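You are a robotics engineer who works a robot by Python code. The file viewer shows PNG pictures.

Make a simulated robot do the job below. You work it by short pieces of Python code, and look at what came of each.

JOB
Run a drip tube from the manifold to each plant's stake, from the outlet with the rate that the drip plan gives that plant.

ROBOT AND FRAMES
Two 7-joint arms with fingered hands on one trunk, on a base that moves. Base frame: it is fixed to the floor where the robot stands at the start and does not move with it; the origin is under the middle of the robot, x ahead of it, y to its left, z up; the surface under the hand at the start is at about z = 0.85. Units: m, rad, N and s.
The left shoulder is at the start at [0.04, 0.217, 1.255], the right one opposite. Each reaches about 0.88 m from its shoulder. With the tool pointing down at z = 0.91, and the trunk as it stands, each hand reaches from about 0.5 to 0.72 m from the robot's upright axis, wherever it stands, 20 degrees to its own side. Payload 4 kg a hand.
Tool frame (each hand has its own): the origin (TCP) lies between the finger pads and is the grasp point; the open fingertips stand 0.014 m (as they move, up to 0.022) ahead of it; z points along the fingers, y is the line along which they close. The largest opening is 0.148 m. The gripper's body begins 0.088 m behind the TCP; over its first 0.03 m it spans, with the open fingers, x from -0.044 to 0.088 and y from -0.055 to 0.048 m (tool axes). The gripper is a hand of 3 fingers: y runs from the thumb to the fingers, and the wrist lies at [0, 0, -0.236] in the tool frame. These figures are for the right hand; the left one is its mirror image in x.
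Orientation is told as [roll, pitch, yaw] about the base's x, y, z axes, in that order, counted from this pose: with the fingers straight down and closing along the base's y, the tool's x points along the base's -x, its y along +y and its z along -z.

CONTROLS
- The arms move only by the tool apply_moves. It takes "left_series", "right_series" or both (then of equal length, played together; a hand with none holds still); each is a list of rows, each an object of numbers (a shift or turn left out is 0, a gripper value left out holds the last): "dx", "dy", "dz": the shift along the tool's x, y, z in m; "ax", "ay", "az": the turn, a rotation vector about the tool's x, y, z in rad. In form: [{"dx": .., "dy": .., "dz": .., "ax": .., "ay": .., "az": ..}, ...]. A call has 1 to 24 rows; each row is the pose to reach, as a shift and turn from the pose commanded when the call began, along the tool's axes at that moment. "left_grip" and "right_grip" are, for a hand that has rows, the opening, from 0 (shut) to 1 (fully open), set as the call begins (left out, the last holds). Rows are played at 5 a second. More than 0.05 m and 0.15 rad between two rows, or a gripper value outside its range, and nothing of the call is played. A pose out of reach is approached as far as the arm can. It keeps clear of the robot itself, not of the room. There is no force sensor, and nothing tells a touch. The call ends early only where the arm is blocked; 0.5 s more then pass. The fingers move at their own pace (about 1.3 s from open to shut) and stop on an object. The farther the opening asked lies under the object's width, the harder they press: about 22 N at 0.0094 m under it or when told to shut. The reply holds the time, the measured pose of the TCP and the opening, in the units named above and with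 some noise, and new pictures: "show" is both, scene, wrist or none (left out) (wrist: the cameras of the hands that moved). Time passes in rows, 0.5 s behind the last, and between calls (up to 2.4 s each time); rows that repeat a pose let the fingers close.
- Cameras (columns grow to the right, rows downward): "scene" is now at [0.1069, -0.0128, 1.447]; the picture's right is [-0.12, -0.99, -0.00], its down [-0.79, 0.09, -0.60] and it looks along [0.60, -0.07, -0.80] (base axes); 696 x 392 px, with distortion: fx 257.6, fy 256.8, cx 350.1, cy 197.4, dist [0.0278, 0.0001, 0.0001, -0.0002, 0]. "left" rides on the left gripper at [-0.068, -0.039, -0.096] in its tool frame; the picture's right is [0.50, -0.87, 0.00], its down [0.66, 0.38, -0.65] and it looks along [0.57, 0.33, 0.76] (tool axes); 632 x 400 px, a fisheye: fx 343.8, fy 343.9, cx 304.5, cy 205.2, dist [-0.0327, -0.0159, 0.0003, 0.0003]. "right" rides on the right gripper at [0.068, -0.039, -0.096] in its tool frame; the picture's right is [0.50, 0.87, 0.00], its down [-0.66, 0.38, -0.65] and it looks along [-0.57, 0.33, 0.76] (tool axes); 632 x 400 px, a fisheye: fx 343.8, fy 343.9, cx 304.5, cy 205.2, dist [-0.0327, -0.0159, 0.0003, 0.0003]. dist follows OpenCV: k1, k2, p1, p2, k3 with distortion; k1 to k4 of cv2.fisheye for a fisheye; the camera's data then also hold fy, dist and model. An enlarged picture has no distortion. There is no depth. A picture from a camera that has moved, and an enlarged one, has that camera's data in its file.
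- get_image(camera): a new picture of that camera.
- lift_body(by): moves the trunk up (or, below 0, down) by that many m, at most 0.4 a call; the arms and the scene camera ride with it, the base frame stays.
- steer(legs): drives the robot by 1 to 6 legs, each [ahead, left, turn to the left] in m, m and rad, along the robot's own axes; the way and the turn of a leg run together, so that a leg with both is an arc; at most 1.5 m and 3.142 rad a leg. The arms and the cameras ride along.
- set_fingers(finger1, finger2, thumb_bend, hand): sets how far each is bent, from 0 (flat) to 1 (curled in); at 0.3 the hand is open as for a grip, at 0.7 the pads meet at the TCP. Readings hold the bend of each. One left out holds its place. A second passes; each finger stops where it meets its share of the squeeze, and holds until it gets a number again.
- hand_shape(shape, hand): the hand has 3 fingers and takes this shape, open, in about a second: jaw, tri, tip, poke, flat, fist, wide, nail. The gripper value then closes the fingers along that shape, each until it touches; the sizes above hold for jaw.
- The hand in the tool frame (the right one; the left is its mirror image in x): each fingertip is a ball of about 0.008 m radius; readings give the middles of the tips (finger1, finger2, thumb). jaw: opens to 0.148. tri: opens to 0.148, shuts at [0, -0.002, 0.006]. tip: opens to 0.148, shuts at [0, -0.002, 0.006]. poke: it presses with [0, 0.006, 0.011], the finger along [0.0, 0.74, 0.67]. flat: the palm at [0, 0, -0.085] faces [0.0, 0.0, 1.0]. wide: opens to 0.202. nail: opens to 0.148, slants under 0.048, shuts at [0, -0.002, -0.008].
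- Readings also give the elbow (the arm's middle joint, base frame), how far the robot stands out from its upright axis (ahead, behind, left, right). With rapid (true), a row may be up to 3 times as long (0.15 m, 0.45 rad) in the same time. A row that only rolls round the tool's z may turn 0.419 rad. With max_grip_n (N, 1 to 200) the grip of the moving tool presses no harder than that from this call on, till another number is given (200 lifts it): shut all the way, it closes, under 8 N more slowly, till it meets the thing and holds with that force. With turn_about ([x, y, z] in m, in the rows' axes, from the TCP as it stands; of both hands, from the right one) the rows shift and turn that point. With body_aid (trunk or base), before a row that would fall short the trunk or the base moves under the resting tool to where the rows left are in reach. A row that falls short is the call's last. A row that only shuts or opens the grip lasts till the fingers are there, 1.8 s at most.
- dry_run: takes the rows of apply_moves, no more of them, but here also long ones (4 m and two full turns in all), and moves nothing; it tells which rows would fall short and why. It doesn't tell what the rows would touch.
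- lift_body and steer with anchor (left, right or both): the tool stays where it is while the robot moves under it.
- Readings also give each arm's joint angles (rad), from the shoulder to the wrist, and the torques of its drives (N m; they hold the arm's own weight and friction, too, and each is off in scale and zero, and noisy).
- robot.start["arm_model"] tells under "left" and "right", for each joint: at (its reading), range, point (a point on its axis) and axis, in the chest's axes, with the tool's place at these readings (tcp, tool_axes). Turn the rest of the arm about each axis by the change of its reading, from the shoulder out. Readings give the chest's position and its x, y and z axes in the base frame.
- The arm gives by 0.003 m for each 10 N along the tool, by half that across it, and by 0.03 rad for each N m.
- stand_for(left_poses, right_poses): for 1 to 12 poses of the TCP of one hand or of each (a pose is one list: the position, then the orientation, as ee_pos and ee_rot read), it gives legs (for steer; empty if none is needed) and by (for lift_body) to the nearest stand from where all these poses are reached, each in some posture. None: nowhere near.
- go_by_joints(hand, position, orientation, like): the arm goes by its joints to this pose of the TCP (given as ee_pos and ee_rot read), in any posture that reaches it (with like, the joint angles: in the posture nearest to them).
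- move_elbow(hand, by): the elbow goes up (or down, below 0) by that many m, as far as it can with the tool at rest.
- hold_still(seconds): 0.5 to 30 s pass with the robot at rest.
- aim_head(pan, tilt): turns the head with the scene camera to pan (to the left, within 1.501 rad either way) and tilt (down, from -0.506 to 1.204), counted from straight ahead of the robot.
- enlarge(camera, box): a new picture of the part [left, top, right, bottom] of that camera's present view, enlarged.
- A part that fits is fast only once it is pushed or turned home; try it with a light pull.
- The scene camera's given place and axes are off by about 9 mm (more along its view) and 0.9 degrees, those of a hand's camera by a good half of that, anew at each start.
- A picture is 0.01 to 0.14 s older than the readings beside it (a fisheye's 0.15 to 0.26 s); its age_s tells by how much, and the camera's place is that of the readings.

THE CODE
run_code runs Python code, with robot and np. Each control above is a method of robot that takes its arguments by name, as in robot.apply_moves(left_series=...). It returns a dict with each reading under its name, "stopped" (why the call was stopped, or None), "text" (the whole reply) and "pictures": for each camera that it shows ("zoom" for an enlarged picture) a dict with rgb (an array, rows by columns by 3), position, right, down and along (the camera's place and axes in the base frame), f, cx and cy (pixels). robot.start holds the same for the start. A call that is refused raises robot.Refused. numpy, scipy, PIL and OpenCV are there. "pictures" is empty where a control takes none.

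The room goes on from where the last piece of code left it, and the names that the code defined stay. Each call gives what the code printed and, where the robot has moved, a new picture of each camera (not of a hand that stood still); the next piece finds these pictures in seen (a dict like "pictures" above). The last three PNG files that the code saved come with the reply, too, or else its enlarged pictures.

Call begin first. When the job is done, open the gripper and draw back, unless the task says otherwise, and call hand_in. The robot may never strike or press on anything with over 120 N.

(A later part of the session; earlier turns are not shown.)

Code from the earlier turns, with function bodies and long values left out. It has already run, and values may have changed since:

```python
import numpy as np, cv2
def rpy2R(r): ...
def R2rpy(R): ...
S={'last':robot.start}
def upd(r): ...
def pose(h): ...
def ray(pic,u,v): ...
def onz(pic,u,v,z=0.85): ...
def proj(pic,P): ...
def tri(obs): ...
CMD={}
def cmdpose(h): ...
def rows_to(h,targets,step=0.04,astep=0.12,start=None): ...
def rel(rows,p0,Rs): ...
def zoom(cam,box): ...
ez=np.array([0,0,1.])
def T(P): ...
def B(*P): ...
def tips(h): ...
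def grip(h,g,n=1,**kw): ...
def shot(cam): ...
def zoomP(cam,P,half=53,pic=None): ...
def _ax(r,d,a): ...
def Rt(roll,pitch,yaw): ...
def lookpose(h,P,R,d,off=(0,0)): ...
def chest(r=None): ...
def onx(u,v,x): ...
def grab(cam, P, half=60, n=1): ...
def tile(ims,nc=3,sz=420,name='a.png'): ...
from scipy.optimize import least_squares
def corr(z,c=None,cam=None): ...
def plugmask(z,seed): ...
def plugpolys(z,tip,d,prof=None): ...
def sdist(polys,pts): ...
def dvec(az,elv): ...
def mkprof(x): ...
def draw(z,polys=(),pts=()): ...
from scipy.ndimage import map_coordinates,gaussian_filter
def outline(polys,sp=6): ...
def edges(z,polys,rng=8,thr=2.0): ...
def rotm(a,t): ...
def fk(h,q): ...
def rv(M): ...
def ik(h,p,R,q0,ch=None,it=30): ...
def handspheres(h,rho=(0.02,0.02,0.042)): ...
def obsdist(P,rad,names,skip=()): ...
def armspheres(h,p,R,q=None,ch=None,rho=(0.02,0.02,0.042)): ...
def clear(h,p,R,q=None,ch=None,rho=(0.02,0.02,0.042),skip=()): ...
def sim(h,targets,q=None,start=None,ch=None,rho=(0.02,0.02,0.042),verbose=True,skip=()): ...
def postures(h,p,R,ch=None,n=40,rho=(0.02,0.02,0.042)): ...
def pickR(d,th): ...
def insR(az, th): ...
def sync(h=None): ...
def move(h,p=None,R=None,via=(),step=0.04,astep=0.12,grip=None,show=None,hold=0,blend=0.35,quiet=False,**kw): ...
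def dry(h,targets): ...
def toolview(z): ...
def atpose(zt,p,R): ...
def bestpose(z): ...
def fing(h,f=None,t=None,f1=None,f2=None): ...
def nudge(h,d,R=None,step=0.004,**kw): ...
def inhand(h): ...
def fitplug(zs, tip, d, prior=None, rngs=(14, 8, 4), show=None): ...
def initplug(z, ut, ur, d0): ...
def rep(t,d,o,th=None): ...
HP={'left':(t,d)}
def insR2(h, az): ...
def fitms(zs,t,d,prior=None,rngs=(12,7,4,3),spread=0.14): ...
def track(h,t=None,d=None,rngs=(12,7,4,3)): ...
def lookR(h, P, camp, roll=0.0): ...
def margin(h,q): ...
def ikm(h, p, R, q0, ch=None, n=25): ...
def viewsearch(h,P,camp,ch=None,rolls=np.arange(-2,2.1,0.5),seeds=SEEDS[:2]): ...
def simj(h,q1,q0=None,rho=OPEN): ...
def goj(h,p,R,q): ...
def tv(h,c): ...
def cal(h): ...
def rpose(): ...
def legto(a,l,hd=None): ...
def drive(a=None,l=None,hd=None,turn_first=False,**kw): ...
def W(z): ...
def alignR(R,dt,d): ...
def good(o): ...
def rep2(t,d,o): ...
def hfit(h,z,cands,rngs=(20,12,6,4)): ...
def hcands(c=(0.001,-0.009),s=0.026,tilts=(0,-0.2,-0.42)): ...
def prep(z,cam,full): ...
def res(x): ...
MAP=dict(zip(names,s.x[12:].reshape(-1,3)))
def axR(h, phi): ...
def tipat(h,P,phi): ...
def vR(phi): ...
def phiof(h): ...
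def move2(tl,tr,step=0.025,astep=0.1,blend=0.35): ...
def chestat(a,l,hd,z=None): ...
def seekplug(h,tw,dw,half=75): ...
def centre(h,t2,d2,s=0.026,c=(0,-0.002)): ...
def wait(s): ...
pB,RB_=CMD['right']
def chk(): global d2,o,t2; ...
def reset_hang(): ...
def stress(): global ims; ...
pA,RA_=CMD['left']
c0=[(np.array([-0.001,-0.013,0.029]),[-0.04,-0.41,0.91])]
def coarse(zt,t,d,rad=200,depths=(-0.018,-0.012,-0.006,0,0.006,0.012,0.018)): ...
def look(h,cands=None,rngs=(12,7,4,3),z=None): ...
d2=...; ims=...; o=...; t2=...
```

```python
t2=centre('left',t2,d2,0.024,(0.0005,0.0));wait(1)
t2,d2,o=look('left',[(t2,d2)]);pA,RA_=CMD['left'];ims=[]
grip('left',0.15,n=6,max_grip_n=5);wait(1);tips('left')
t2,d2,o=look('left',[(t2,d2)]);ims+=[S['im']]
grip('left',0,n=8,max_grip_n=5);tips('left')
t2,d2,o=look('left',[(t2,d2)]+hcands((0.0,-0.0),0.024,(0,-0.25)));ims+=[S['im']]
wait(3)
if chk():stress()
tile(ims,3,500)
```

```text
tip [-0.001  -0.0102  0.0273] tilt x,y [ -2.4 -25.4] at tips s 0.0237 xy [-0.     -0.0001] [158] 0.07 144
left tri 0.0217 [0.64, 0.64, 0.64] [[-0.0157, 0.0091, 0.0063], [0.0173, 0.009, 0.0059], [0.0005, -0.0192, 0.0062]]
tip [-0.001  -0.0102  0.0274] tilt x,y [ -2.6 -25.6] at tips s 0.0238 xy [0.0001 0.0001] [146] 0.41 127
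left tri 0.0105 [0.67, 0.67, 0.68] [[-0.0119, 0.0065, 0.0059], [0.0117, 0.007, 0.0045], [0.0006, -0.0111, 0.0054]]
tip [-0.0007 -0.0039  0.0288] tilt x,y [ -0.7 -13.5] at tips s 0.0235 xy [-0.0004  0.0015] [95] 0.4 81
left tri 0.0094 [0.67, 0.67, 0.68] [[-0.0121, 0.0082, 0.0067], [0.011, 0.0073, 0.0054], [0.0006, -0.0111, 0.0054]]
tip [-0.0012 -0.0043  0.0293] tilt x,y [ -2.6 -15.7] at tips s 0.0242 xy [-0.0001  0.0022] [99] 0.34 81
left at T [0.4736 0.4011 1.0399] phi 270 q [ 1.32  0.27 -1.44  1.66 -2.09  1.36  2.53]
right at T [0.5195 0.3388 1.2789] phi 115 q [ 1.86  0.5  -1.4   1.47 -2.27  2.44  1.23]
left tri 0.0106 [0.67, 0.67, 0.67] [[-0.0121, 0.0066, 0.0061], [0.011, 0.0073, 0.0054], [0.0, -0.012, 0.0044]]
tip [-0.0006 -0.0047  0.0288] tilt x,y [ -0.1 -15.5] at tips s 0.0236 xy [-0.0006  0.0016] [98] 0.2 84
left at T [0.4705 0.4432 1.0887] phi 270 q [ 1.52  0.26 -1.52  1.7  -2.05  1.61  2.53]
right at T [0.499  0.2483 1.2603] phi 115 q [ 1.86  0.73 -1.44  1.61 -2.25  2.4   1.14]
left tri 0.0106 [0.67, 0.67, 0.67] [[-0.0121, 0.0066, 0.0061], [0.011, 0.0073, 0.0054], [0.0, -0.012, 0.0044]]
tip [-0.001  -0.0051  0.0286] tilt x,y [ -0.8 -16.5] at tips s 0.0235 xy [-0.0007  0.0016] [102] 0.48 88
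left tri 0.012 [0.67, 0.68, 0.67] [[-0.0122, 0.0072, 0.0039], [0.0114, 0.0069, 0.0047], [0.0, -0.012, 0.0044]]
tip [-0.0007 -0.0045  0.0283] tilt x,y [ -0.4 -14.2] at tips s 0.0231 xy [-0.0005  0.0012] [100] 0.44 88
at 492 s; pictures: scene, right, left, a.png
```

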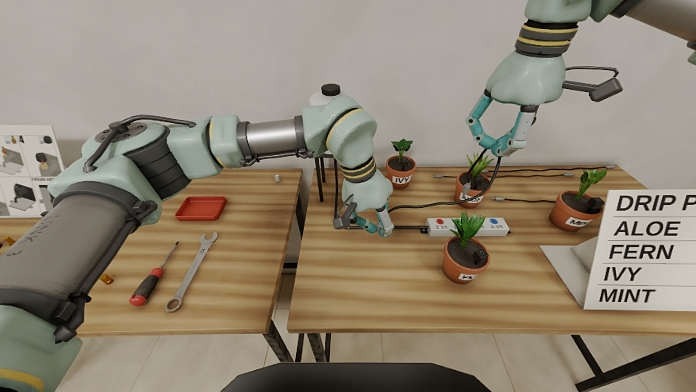

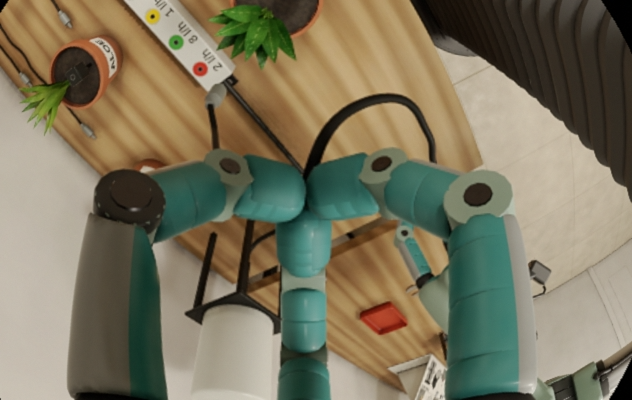

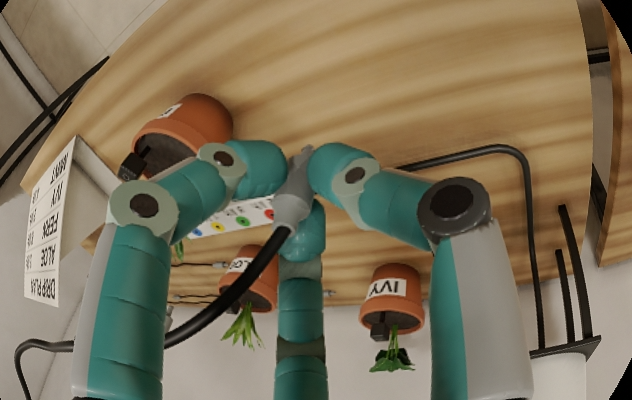

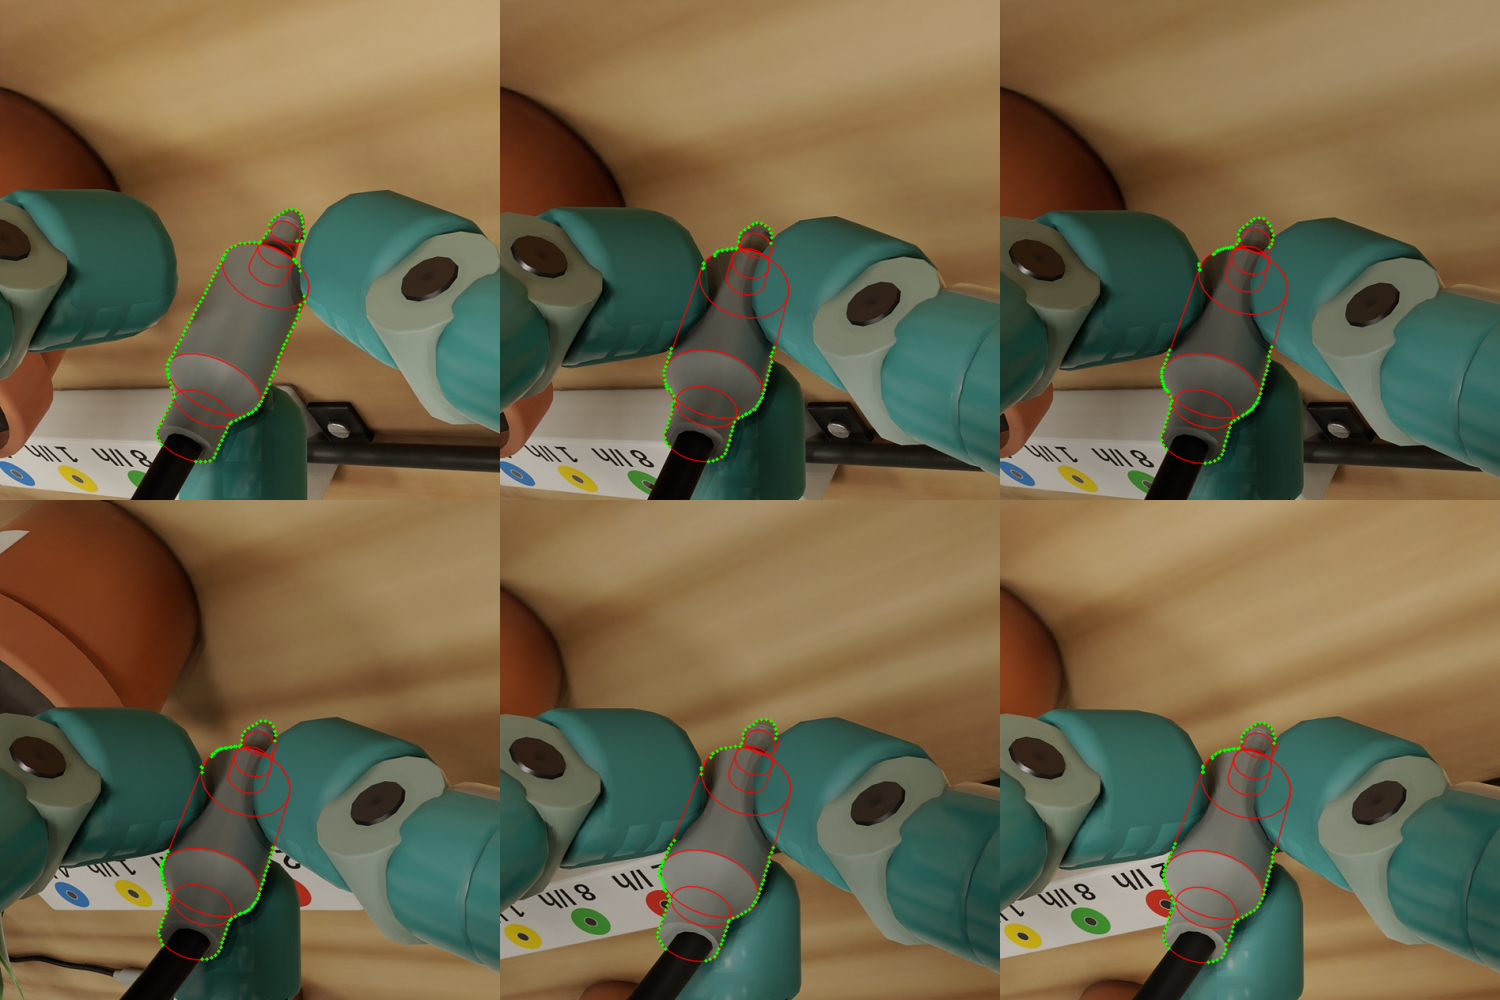

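```python
HP['left']=(t2,d2);ims=[]
RB=vR(100)
tl=tipat('left',B(0.53,0.61,1.10),228);tr=(B(0.53,0.43,1.29),RB)
qL,_=sim('left',[tl],rho=(0.013,)*3);qR,_=sim('right',[tr])
ch=chestat(0.12,0.05,0);off=B(0.127,-0.448,0)
sim('left',[tipat('left',MAP['green']-ez*0.012,228)],q=qL,start=(tl[0]+off,tl[1]),ch=ch,rho=(0.013,)*3)
sim('right',[(B(0.657,-0.018,1.09),RB)],q=qR,start=(tr[0]+off,RB),ch=ch)
move2(tl,tr,step=0.015,astep=0.06)
if chk():
    drive(0.12,0.05);chk()
    upd(robot.aim_head(pan=0.1,tilt=0.85))
tile(ims,2,500)
```

```text
[0.5321 0.6117 1.1286] q [ 1.7   0.48 -1.69  1.39 -1.77  1.8   1.17] err 0.0 [(0.16, 'tank', 'palm'), (0.196, 'fernleaf', 'j2'), (0.227, 'table', 'tip')]
[0.53 0.43 1.29] q [ 1.85  0.27 -1.37  1.28 -2.33  2.45  1.52] err 0.0 [(0.19, 'fernleaf', 'tip'), (0.195, 'tank', 'j2'), (0.268, 'fernstake', 'tip')]
[0.6599 0.1656 0.9028] q [ 1.3   0.38 -1.72  1.13 -1.86  1.46  1.12] err 0.0 [(-0.001, 'man', 'tip'), (0.036, 'table', 'tip'), (0.037, 'fernleaf', 'j2')]
[ 0.657 -0.018  1.09 ] q [ 1.43  0.32 -1.33  1.46 -2.49  2.18  1.74] err 0.0 [(0.048, 'signC', 'cam'), (0.097, 'signB', 'tip'), (0.101, 'mintleaf', 'tip')]
left at T [0.5312 0.6124 1.1287] phi 228 q [ 1.7   0.49 -1.67  1.42 -1.77  1.81  1.18]
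right at T [0.5309 0.4309 1.2897] phi 100 q [ 1.87  0.27 -1.38  1.3  -2.29  2.43  1.55]
left tri 0.0119 [0.67, 0.68, 0.67] [[-0.0122, 0.0072, 0.0039], [0.0114, 0.0069, 0.0047], [0.0, -0.012, 0.0044]]
tip [-0.0006 -0.0043  0.0286] tilt x,y [ -0.5 -13.9] at tips s 0.0232 xy [-0.0004  0.0012] [104] 0.36 95
robot at [ 0.126  0.041 -0.001] [0.625, 0.276, 0.434, 0.359]
left tri 0.0099 [0.67, 0.67, 0.68] [[-0.0116, 0.0072, 0.0056], [0.0111, 0.0059, 0.0068], [0.0003, -0.0116, 0.0055]]
tip [-0.001  -0.0047  0.0289] tilt x,y [ -0.6 -13.8] at tips s 0.0236 xy [-0.0007  0.0009] [104] 0.36 90
at 516 s; pictures: scene, right, left, a.png
```

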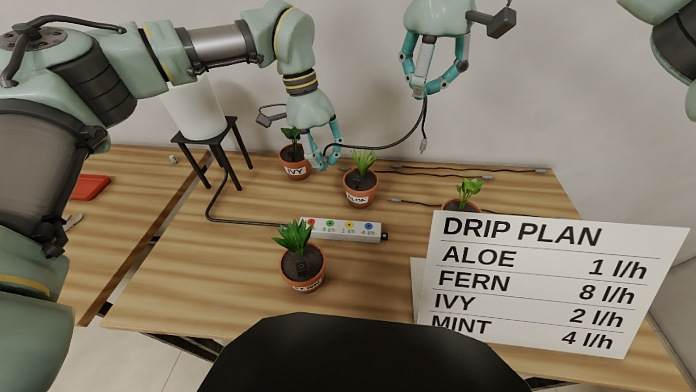

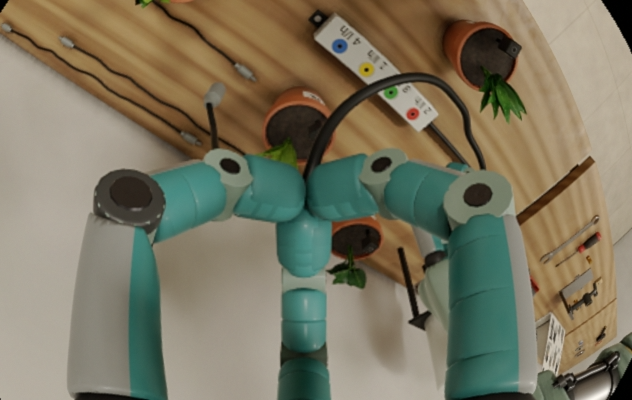

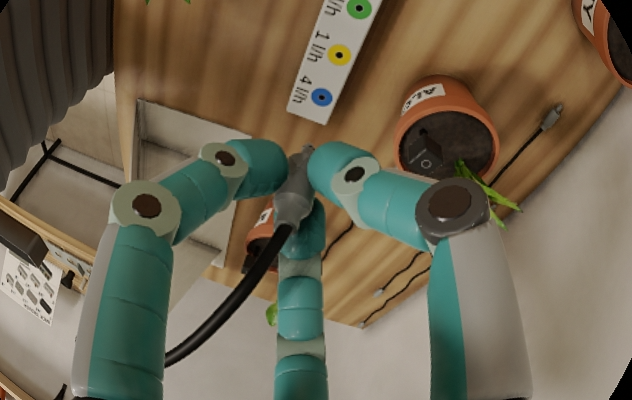

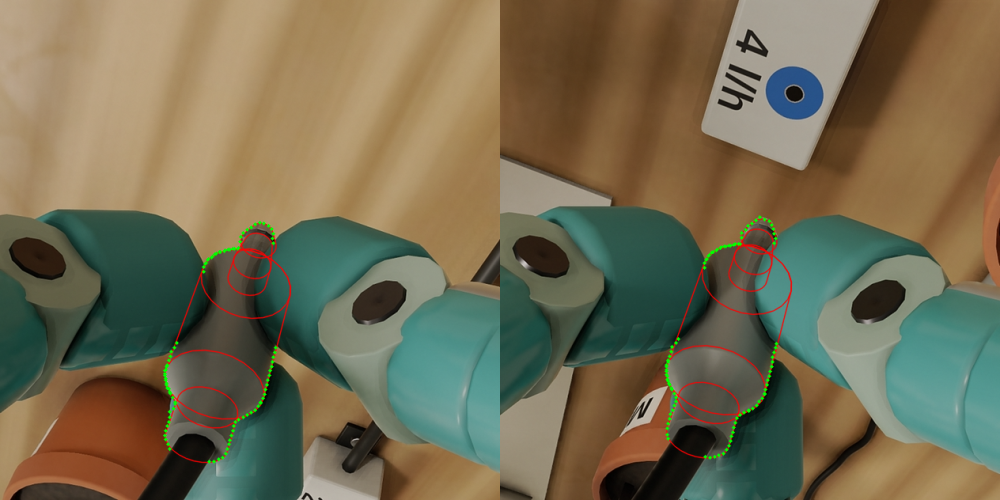

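```python
def circ(P,r,n=72,nrm=None):
    a=np.linspace(0,2*np.pi,n,endpoint=False);return P+r*np.stack([np.cos(a),np.sin(a),0*a],1)
def colorness(I,col):
    r,g,b=I[...,0],I[...,1],I[...,2];s=r+g+b+1
    return {'green':(g-np.maximum(r,b))/s*3,'red':(r-g-(g-b)*2)/s*1.2,'blue':(b-r)/s*2,'yellow':(g-b)/s*2}[col]
def discedges(z,P,r,col,rng):
    im=gaussian_filter(z['rgb'].astype(float),(0.8,0.8,0));U=proj(z,circ(P,r));c=proj(z,P);N=U-c;N/=np.linalg.norm(N,axis=1)[:,None]
    t=np.arange(-rng-5,rng+5.01,0.25);Q=U[:,None]+N[:,None]*t[None,:,None]
    I=np.stack([map_coordinates(im[...,k],[Q[...,1],Q[...,0]],order=1,mode='constant') for k in range(3)],-1)
    C=colorness(I,col);sat=(I.max(2)-I.min(2))/(I.max(2)+1);G=np.zeros_like(C);G[:,2:-2]=np.linalg.norm(I[:,4:]-I[:,:-4],axis=2)
    ok=(np.roll(C,14,1)>0.25)&(np.roll(sat,-14,1)<0.33)&(np.roll(C,-14,1)<0.22)&(np.roll(I.mean(2),-14,1)>45)&(np.abs(t)<=rng)
    Sc=G*ok;j=Sc.argmax(1);k=Sc.max(1)>2
    return (U+N*t[j][:,None])[k]
def circres(z,P,r,E):
    o=np.array(z['position']);Wd=np.outer((E[:,0]-z['cx'])/z['f'],z['right'])+np.outer((E[:,1]-z['cy'])/z['f'],z['down'])+np.array(z['along'])
    X=o+Wd*((P[2]-o[2])/Wd[:,2])[:,None];return (np.hypot(*(X-P)[:,:2].T)-r)*z['f']/np.linalg.norm(P-o)
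RD=0.0115
def discfit(z,P0,col,r=None,fixz=False):
    r=r or RD;P=P0.copy()
    for rng in(40,12,4):
        E=discedges(z,P,r,col,rng)
        if len(E)<10:return P,dict(n=len(E),med=9,im=z['rgb'],E=E)
        s=least_squares(lambda x:np.r_[circres(z,x,r,E),(x[2]-P0[2])/(1e-5 if fixz else 0.005)],P,loss='cauchy',x_scale=1e-3);P=s.x
    im=draw(z,(),E);u=proj(z,P);cv2.drawMarker(im,(int(u[0]),int(u[1])),(255,0,255),cv2.MARKER_CROSS,10)
    return P,dict(n=len(E),med=round(float(np.median(np.abs(s.fun))),2),im=im,E=E)
HP['left']=(t2,d2);SK=MAP['green'].copy();DV=[];ims=[]
for hz in(0.12,0.06,0.03):
    tl=tipat('left',SK+ez*hz,228)
    move2(tl,(B(0.657,-0.018,1.09+hz),RB),step=0.015)
    z=grab('left',SK,55);w=W(z);P,o_=discfit(w,SK,'green');print(T(P),o_['n'],o_['med']);ims.append(o_['im']);DV.append((w,o_['E']))
def res(x): return np.concatenate([circres(w,x[:3],x[3],E+x[4+2*i:6+2*i]) for i,(w,E) in enumerate(DV)]+[x[4:]/5])
s=least_squares(res,np.r_[SK,RD,np.zeros(6)],loss='soft_l1',x_scale=[1e-3]*4+[1]*6);print(T(s.x[:3]),s.x[3:])
chk()
tile(ims,2,550)
```

```text
left at T [0.6594 0.166  1.0354] phi 228 q [ 1.54  0.51 -1.69  1.42 -1.84  1.64  1.23]
right at T [ 0.6585 -0.017   1.2096] phi 100 q [ 1.7   0.3  -1.35  1.43 -2.34  2.32  1.7 ]
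[0.6589 0.1673 0.8964] 72 0.21
left at T [0.6598 0.1661 0.975 ] phi 228 q [ 1.44  0.48 -1.71  1.35 -1.87  1.56  1.22]
right at T [ 0.6569 -0.0206  1.1494] phi 100 q [ 1.58  0.32 -1.36  1.49 -2.39  2.24  1.77]
[0.6584 0.1679 0.8941] 72 0.22
left at T [0.6603 0.1641 0.9464] phi 228 q [ 1.38  0.46 -1.71  1.31 -1.88  1.51  1.22]
right at T [ 0.6567 -0.0191  1.1203] phi 100 q [ 1.52  0.32 -1.36  1.51 -2.42  2.19  1.8 ]
[0.6586 0.1677 0.8929] 72 0.26
[0.659  0.1645 0.8894] [ 0.0119 -0.9788 -1.1905  0.575   9.0574 -1.12    9.1477]
left tri 0.0109 [0.67, 0.68, 0.67] [[-0.0118, 0.0066, 0.0059], [0.0112, 0.0075, 0.0051], [-0.0001, -0.0122, 0.0056]]
tip [-0.0005 -0.0043  0.0293] tilt x,y [ -0.6 -12.5] at tips s 0.0239 xy [-0.0002  0.0009] [104] 0.39 88
at 523 s; pictures: scene, right, left, a.png
```

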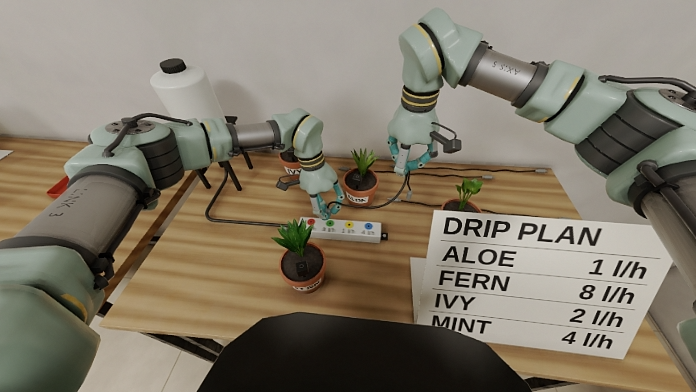

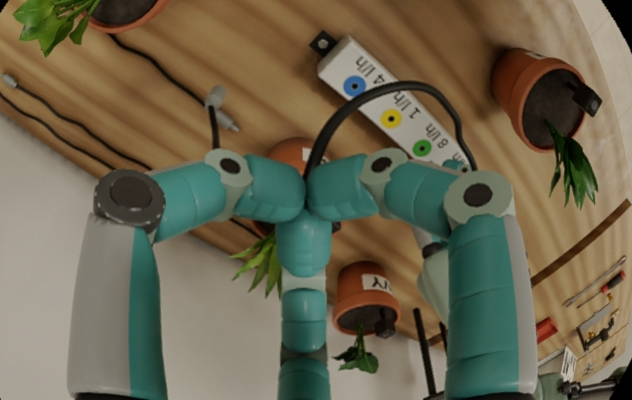

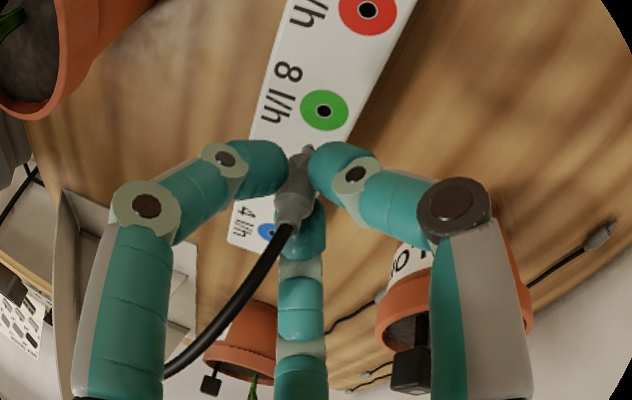

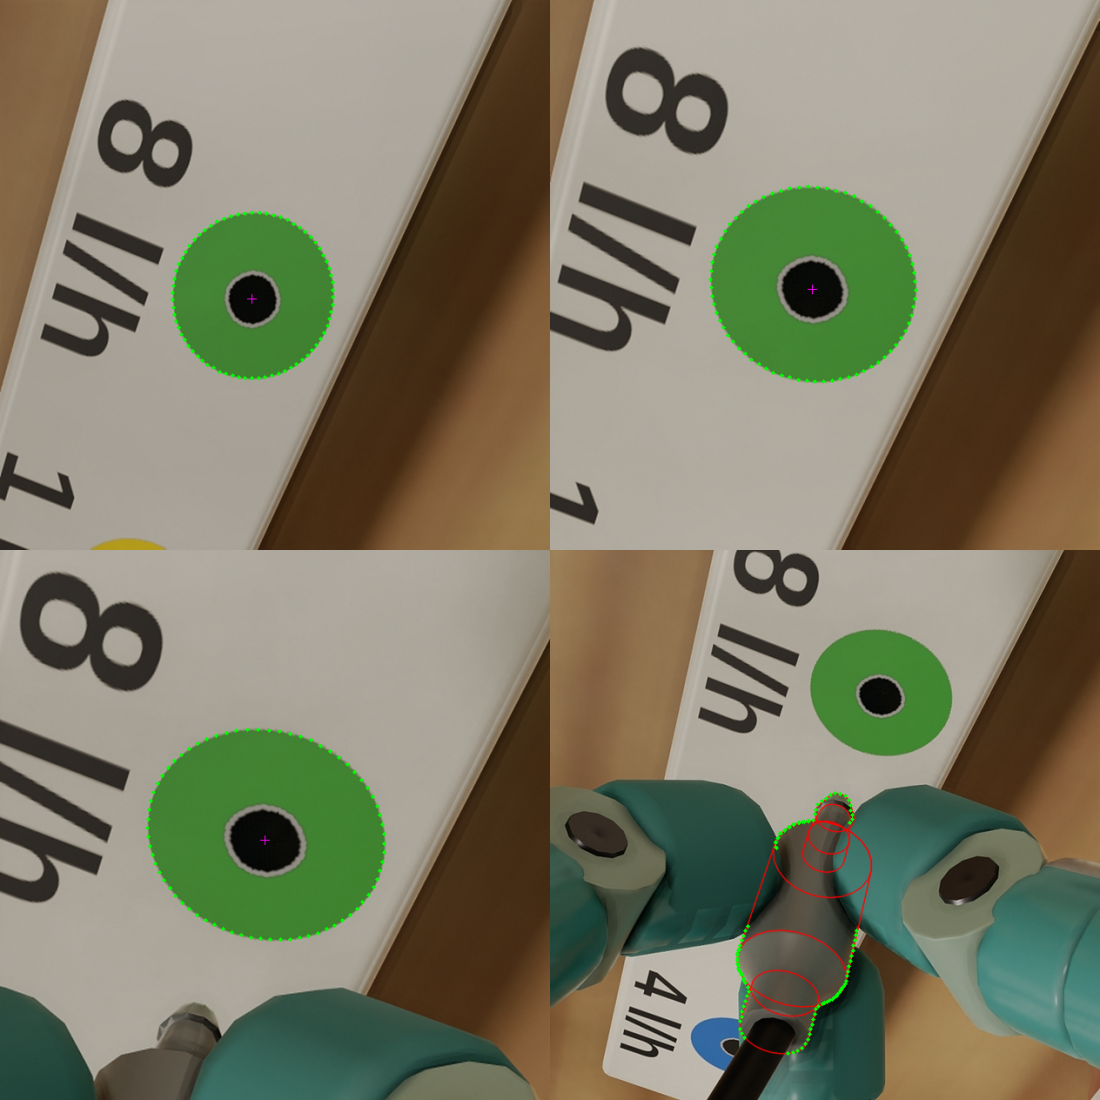

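```python
RD=0.012
def relm(h,SK,kind):
    z=inhand(h);t,d,o=look(h,[HP[h]],z=z);p_,R_=CMD[h];w=atpose(toolview(z),p_,R_)
    if good(o):HP[h]=(t,d)
    P,o_=discfit(w,SK,kind) if kind!='ring' else ringfit(w,SK)
    tw=p_+R_@HP[h][0];dw=R_@HP[h][1]
    im=o['ims'][0].copy()
    for e in o_['E']:cv2.circle(im,(int(e[0]),int(e[1])),1,(255,255,0),-1)
    u=proj(w,P);cv2.drawMarker(im,(int(u[0]),int(u[1])),(255,0,255),cv2.MARKER_CROSS,12)
    print('  hole',T(P),'tip-hole mm',np.round(T(tw-P)*1000,1),'lean deg',np.round(np.degrees(T(dw)[:2]),1),'edges',o_['n'],o_['med'],'plug ok',good(o))
    S['im']=im;S['okm']=good(o) and o_['n']>15 and o_['med']<1.2
    return P,tw,dw
def servo(h,SK,kind,hz,rot=True):
    P,tw,dw=relm(h,SK,kind);assert S['okm'];p_,R_=CMD[h]
    R2=alignR(R_,HP[h][1],-ez) if rot else R_
    move(h,P+ez*hz-R2@HP[h][0],R2,step=0.005,blend=0,quiet=True);return P
SK=B(0.659,0.1645,0.886)
nudge('right',-ez*0.025,step=0.01)
ims=[]
SK=servo('left',SK,'green',0.010);SK=servo('left',SK,'green',0.010,False);ims.append(S['im'])
SK=servo('left',SK,'green',0.003,False)
SK,tw,dw=relm('left',SK,'green');ims.append(S['im'])
g2=grab('scene',SK,58);im=g2['rgb'].copy();ims.append(cv2.resize(im[95:295,248:448],(632,632),interpolation=cv2.INTER_CUBIC))
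g3=grab('right',SK,53);ims.append(g3['rgb'])
tile(ims,2,632)
```

```text
right at T [ 0.6569 -0.0189  1.0957] err [-0.     -0.0005  0.0006] aerr 0.004 q [ 1.45  0.32 -1.34  1.51 -2.47  2.19  1.8 ]
tip [-0.0005 -0.0043  0.0292] tilt x,y [ -0.4 -12.4] at tips s 0.0238 xy [-0.0003  0.0008] [103] 0.43 87
  hole [0.6593 0.1635 0.8872] tip-hole mm [-1.3 -0.6 29.2] lean deg [-0.8 -1.2] edges 72 0.23 plug ok True
tip [-0.0005 -0.0045  0.0292] tilt x,y [ -0.6 -12.9] at tips s 0.0238 xy [-0.0002  0.0008] [104] 0.35 91
  hole [0.6598 0.1642 0.8877] tip-hole mm [-0.4 -0.5  9.4] lean deg [0.2 0.5] edges 50 0.2 plug ok True
tip [-0.0005 -0.0044  0.0292] tilt x,y [ -0.6 -12.8] at tips s 0.0238 xy [-0.0002  0.0009] [105] 0.43 91
  hole [0.6599 0.1639 0.8883] tip-hole mm [-0.2  0.2  9.4] lean deg [0.1 0.5] edges 51 0.22 plug ok True
tip [-0.0007 -0.0044  0.0289] tilt x,y [ -1.1 -12.3] at tips s 0.0234 xy [-0.0003  0.0006] [103] 0.38 87
  hole [0.6601 0.1633 0.8879] tip-hole mm [-0.4  0.8  3.7] lean deg [-0.6  0.3] edges 42 0.22 plug ok True
at 530 s; pictures: scene, right, left, a.png
```

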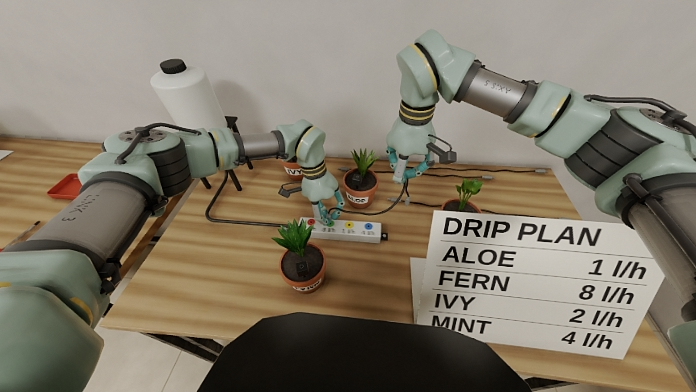

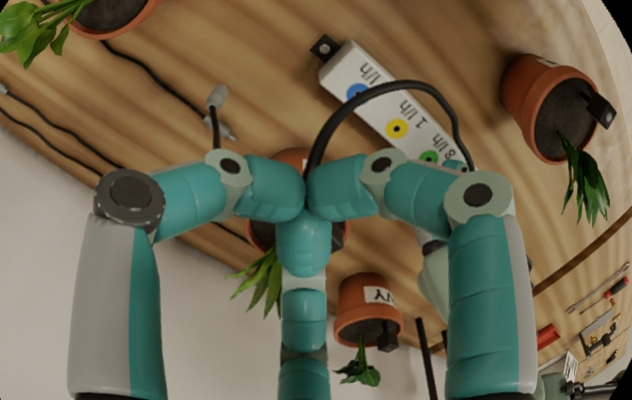

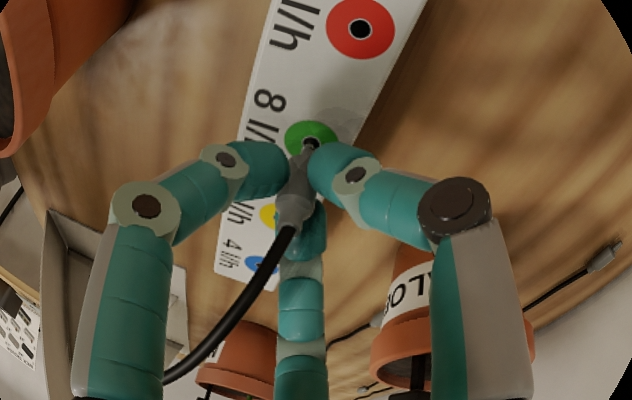

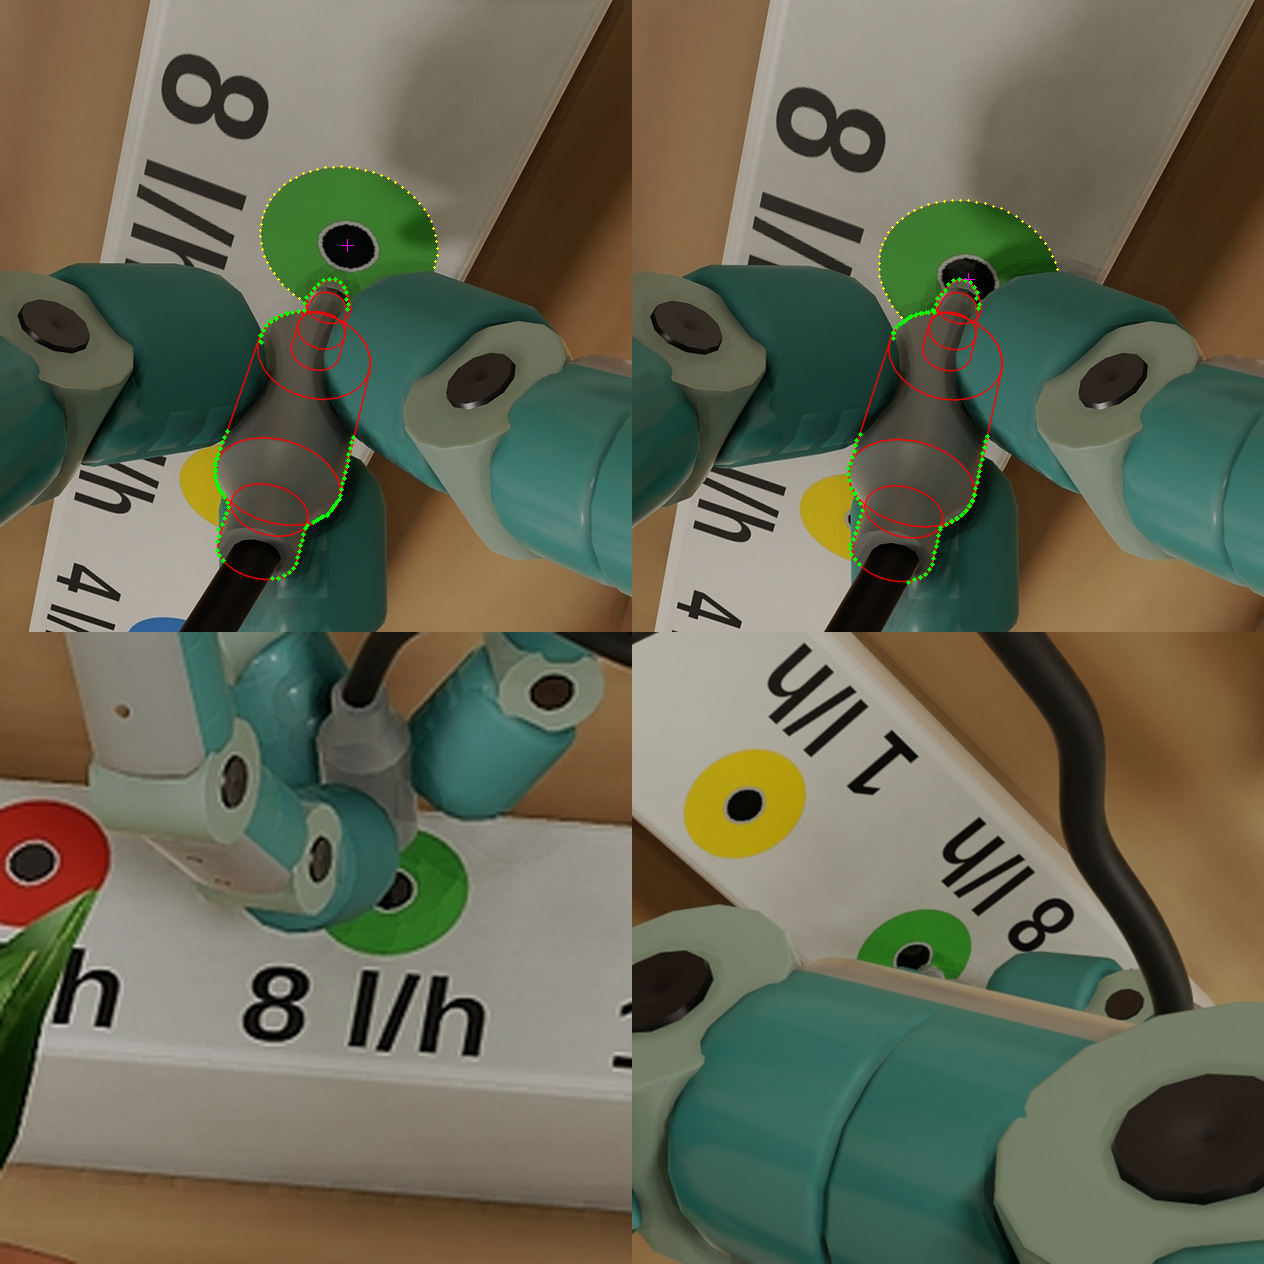

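```python
w3=W(g3);print('right cam predicted offset',proj(w3,SK+(tw-SK))-proj(w3,SK))
ims=[]
nudge('left',B(0.0003,-0.0006,-0.002),quiet=True)
SK,tw,dw=relm('left',SK,'green');ims.append(S['im'])
for i in range(3):
    r=nudge('left',-ez*0.0025,step=0.0025,quiet=True);print(r['left_joint torques'])
    SK,tw,dw=relm('left',SK,'green');ims.append(S['im'])
tile([i[130:600,100:570] for i in ims],2,550)
```

```text
right cam predicted offset [ 8.6955 10.4345]
tip [-0.0009 -0.0042  0.0289] tilt x,y [ -2.1 -11.9] at tips s 0.0234 xy [-0.      0.0007] [102] 0.14 91
  hole [0.6597 0.1634 0.8873] tip-hole mm [0.1 0.  2.4] lean deg [-1.6  0.8] edges 43 0.21 plug ok True
[18.03, 0.39, 5.63, 1.8, 0.09, -0.15, 0.0]
tip [-0.0008 -0.004   0.0292] tilt x,y [ -2.  -11.5] at tips s 0.0237 xy [-0.      0.0007] [102] 0.1 85
  hole [0.6592 0.164  0.8867] tip-hole mm [ 0.5 -0.8  0.2] lean deg [-1.8  0.4] edges 36 0.23 plug ok True
[17.91, 0.85, 5.65, 2.48, 0.12, -0.17, 0.04]
tip [-0.0014 -0.0043  0.0286] tilt x,y [ -2.6 -12.1] at tips s 0.0232 xy [-0.0004  0.0006] [104] 0.49 83
  hole [0.6596 0.1651 0.887 ] tip-hole mm [-0.1 -1.1 -2.2] lean deg [-1.8  1.3] edges 33 0.15 plug ok True
[17.1, 0.38, 5.09, 1.79, 0.09, -0.17, -0.05]
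tip [-0.0013 -0.0041  0.0287] tilt x,y [ -2.9 -12.2] at tips s 0.0233 xy [-0.0001  0.0008] [101] 0.49 76
  hole [0.6594 0.1646 0.8867] tip-hole mm [ 0.1 -0.9 -4.3] lean deg [-2.   1.6] edges 30 0.14 plug ok True
at 535 s; pictures: scene, left, a.png
```

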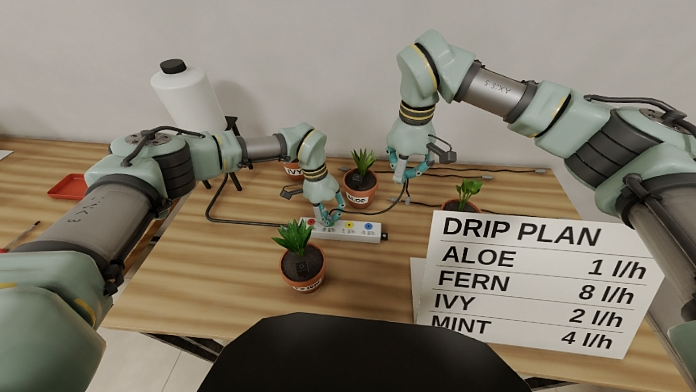

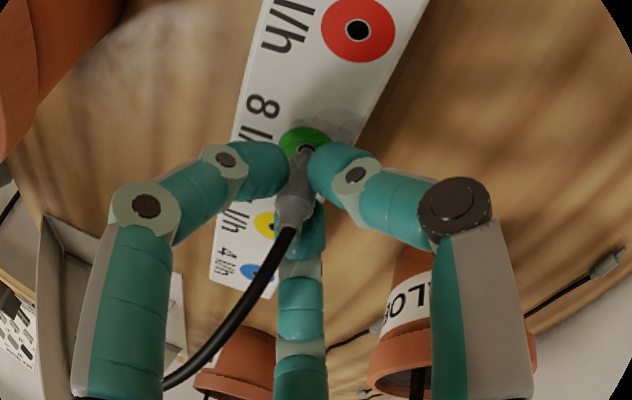

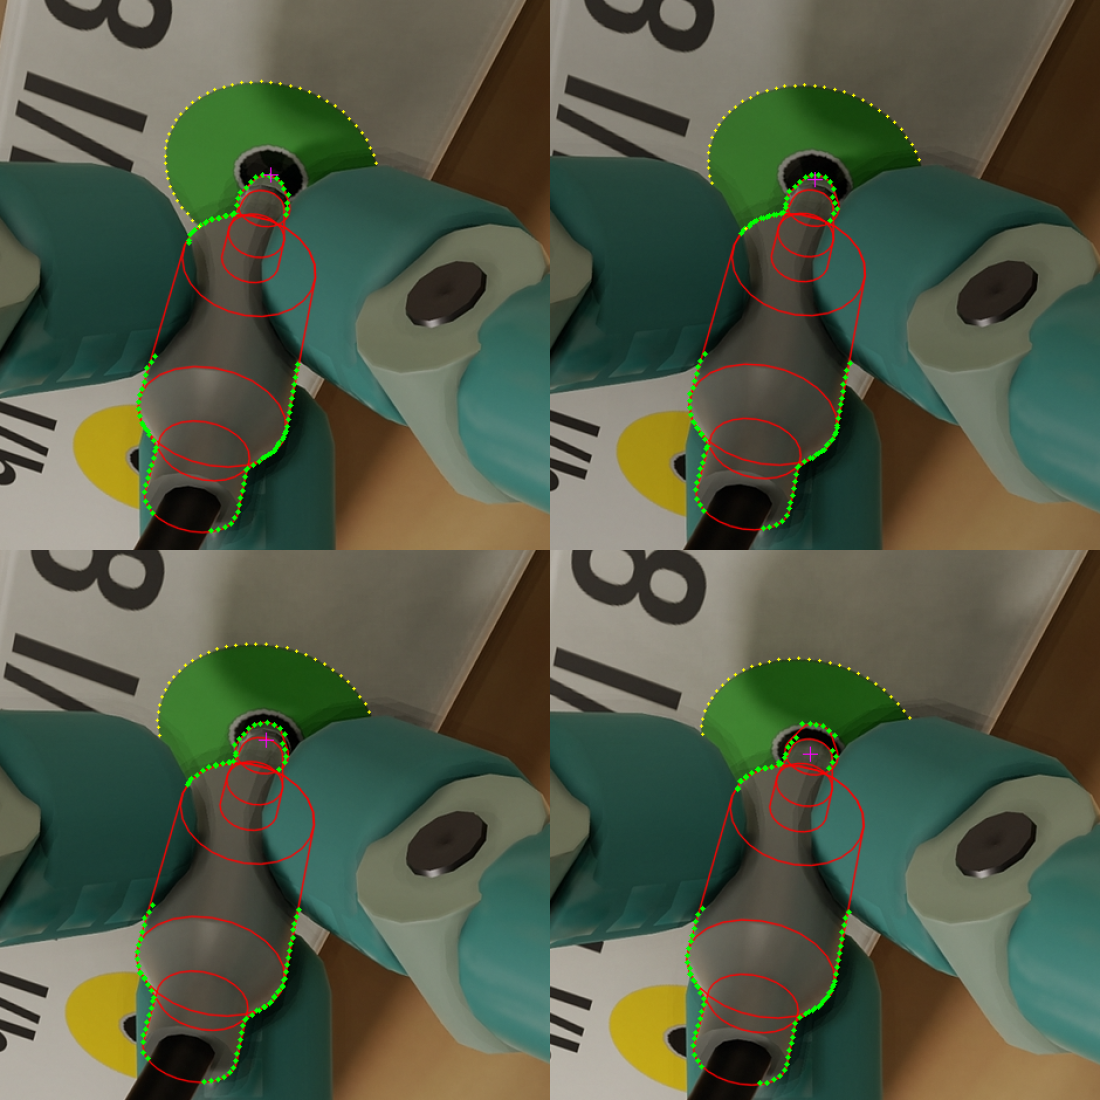

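```python
def fz(h,tau0):
    r=S['last'];q=np.array(r[h+'_joint angles']);pp_,RR,pts,axs=fk(h,q);c,Rc=chest()
    J=np.cross(axs,pp_-pts)@Rc.T;dt=np.array(r[h+'_joint torques'])-tau0;w=1/np.array([0.6,0.6,0.3,0.3,0.12,0.1,0.08])
    return T(-np.linalg.lstsq(J*w[:,None],dt*w,rcond=None)[0])
tau0=np.array([17.7,0.55,5.45,2.0,0.1,-0.16,0.0])
ims=[]
for i in range(6):
    r=nudge('left',-ez*0.002+(B(0,0.0004,0) if i==0 else 0),step=0.002,quiet=True);print('F',np.round(fz('left',tau0),1),r['left_fingertips'])
    P,tw,dw=relm('left',SK,'green');ims.append(S['im'])
    if not S['okm']:break
tile([i[130:600,100:570] for i in ims],3,470)
```

```text
F [ 0.4 -0.5  1.5] [[-0.0115, 0.0069, 0.0051], [0.0108, 0.0071, 0.0046], [-0.0006, -0.0111, 0.0047]]
tip [-0.0003 -0.0037  0.0285] tilt x,y [ -0.4 -10.7] at tips s 0.0228 xy [-0.0002  0.0005] [97] 0.36 76
  hole [0.6597 0.1643 0.8858] tip-hole mm [ 0.2 -1.1 -5.1] lean deg [-1.1 -1.3] edges 26 0.13 plug ok True
F [ 0.6 -0.3  1.7] [[-0.0115, 0.0069, 0.0051], [0.0108, 0.0071, 0.0046], [-0.0006, -0.0111, 0.0047]]
tip [-0.0002 -0.0044  0.0285] tilt x,y [ -0.4 -12.2] at tips s 0.023 xy [-0.0001  0.0005] [91] 0.45 69
  hole [0.6601 0.1646 0.8859] tip-hole mm [ 0.3 -1.  -7.4] lean deg [-0.1 -0.1] edges 23 0.24 plug ok True
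F [ 0.1 -0.1  4. ] [[-0.0115, 0.0069, 0.0051], [0.0108, 0.0071, 0.0046], [-0.0006, -0.0111, 0.0047]]
tip [-0.0008 -0.0039  0.0284] tilt x,y [ -1.6 -11.4] at tips s 0.0229 xy [-0.0002  0.0006] [92] 0.12 76
  hole [0.6597 0.1648 0.8839] tip-hole mm [ 0.  -1.2 -7.3] lean deg [-1.6  0.1] edges 24 0.12 plug ok True
F [ 0.2 -0.   6.1] [[-0.0115, 0.0069, 0.0051], [0.0108, 0.0071, 0.0046], [-0.0006, -0.0111, 0.0047]]
tip [-0.0009 -0.0038  0.0281] tilt x,y [ -2.1 -11.9] at tips s 0.0226 xy [-0.      0.0008] [89] 0.38 72
  hole [0.6595 0.1646 0.8838] tip-hole mm [ 0.2 -0.9 -8.8] lean deg [-1.6  0.8] edges 21 0.17 plug ok True
F [ 0.1 -0.2  5.3] [[-0.0119, 0.0073, 0.0062], [0.0108, 0.0071, 0.0046], [-0.0006, -0.0111, 0.0047]]
tip [-0.0007 -0.0042  0.0279] tilt x,y [ -1.  -12.6] at tips s 0.0225 xy [-0.0003  0.0007] [89] 0.48 80
  hole [0.6598 0.1665 0.8871] tip-hole mm [  0.3  -2.6 -14. ] lean deg [-0.3  0.6] edges 16 0.08 plug ok True
F [-0.1  0.2  6.5] [[-0.0119, 0.0073, 0.0062], [0.0108, 0.0071, 0.0046], [-0.0006, -0.0111, 0.0047]]
tip [-0.0006 -0.0042  0.0279] tilt x,y [ -0.9 -12.6] at tips s 0.0225 xy [-0.0003  0.0007] [89] 0.46 77
  hole [0.6596 0.1731 0.8939] tip-hole mm [  0.5  -9.3 -22.8] lean deg [-0.2  0.5] edges 15 0.26 plug ok True
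at 539 s; pictures: scene, left, a.png
```

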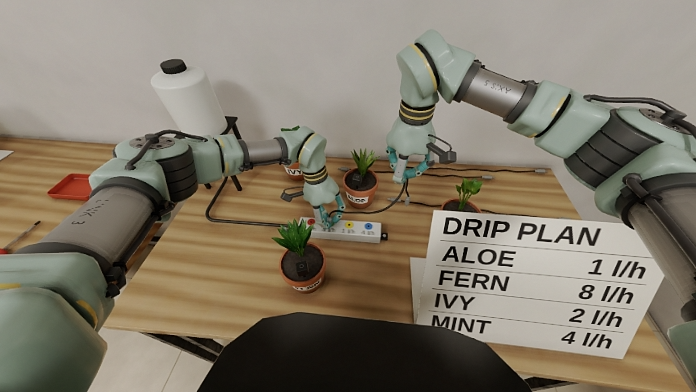

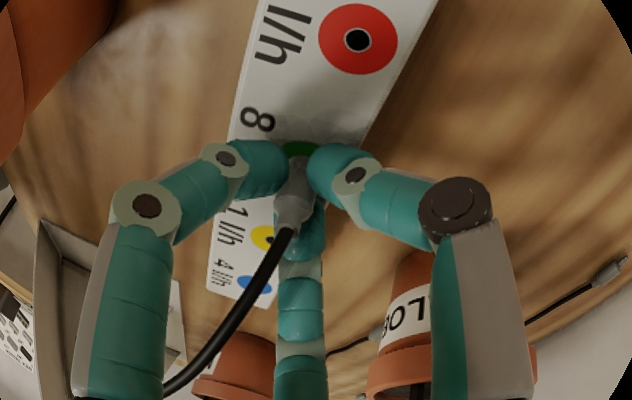

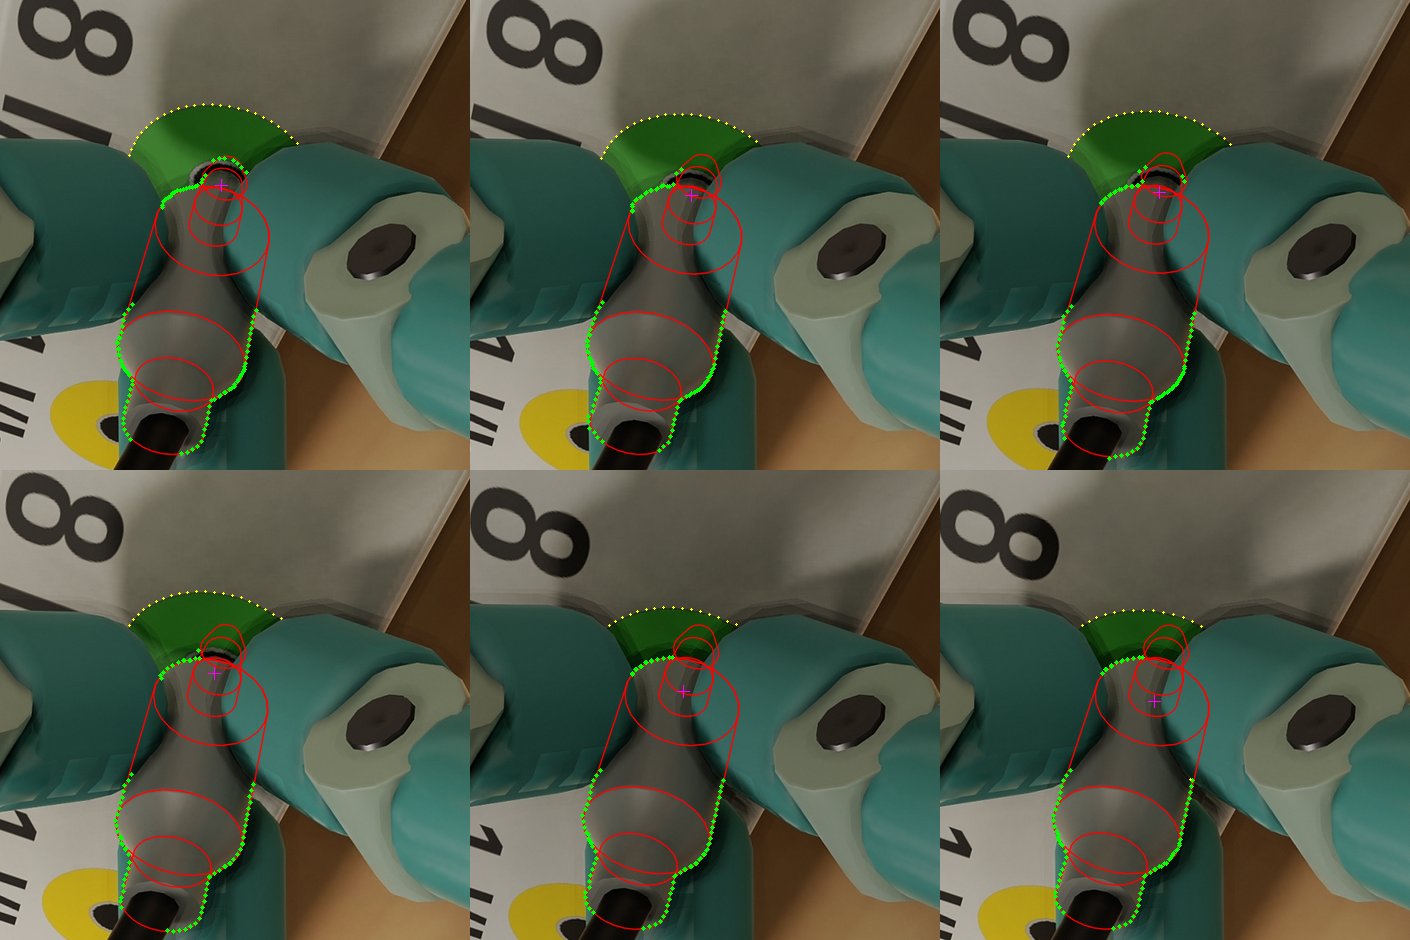

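```python
def depth(h,ref,col):
    z=grab(h,ref,60);p_,R_=CMD[h];w=atpose(toolview(z),p_,R_);P,o_=discfit(w,ref+np.array([0,0,0.0]),col)
    zi=inhand(h);t,d,o=hfit(h,zi,[HP[h]],(10,6,4,3))
    if good(o):HP[h]=(t,d)
    tw=p_+R_@HP[h][0];print('  tip rel ref mm',np.round(T(tw-P)*1000,1),'ref z in cmd frame',round(P[2],4),'n',o_['n'],o_['med'],'in hand',HP[h][0],good(o));return tw[2]-P[2]
RED=B(0.659,0.2195,0.884)
depth('left',RED,'red')
for dz in(-0.0015,-0.0015,0.003,0.003,0.002,0.0015):
    r=nudge('left',ez*dz,step=0.003,quiet=True);print(dz,'F',np.round(fz('left',tau0),1));depth('left',RED,'red')
```

```text
tip rel ref mm [  0.2 -56.1 -11.6] ref z in cmd frame 0.8827 n 72 0.34 in hand [-0.0006 -0.0042  0.0279] True
-0.0015 F [-0.3  0.5  7.9]
  tip rel ref mm [  0.3 -56.1 -13. ] ref z in cmd frame 0.8825 n 72 0.43 in hand [-0.0007 -0.004   0.0281] True
-0.0015 F [-0.6  1.8 10.4]
  tip rel ref mm [  0.1 -56.2 -13.3] ref z in cmd frame 0.8813 n 72 0.37 in hand [-0.0009 -0.0035  0.0281] True
0.003 F [-0.3 -0.4  4.3]
  tip rel ref mm [  0.  -56.2 -13.2] ref z in cmd frame 0.8847 n 72 0.37 in hand [-0.0009 -0.0032  0.0278] True
0.003 F [ 0.8 -1.5  0.2]
  tip rel ref mm [  0.2 -56.2 -13.4] ref z in cmd frame 0.8872 n 72 0.35 in hand [-0.0008 -0.0036  0.0283] True
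0.002 F [ 0.9 -1.1 -3.1]
  tip rel ref mm [  0.3 -56.2 -13.1] ref z in cmd frame 0.8885 n 72 0.42 in hand [-0.0005 -0.0043  0.0286] True
0.0015 F [ 1.1 -1.3 -5. ]
  tip rel ref mm [  0.4 -56.2 -13.2] ref z in cmd frame 0.8898 n 72 0.31 in hand [-0.0002 -0.0045  0.0289] True
at 542 s; pictures: scene, 696_zoom.png, 700_zoom.png, 701_zoom.png
```

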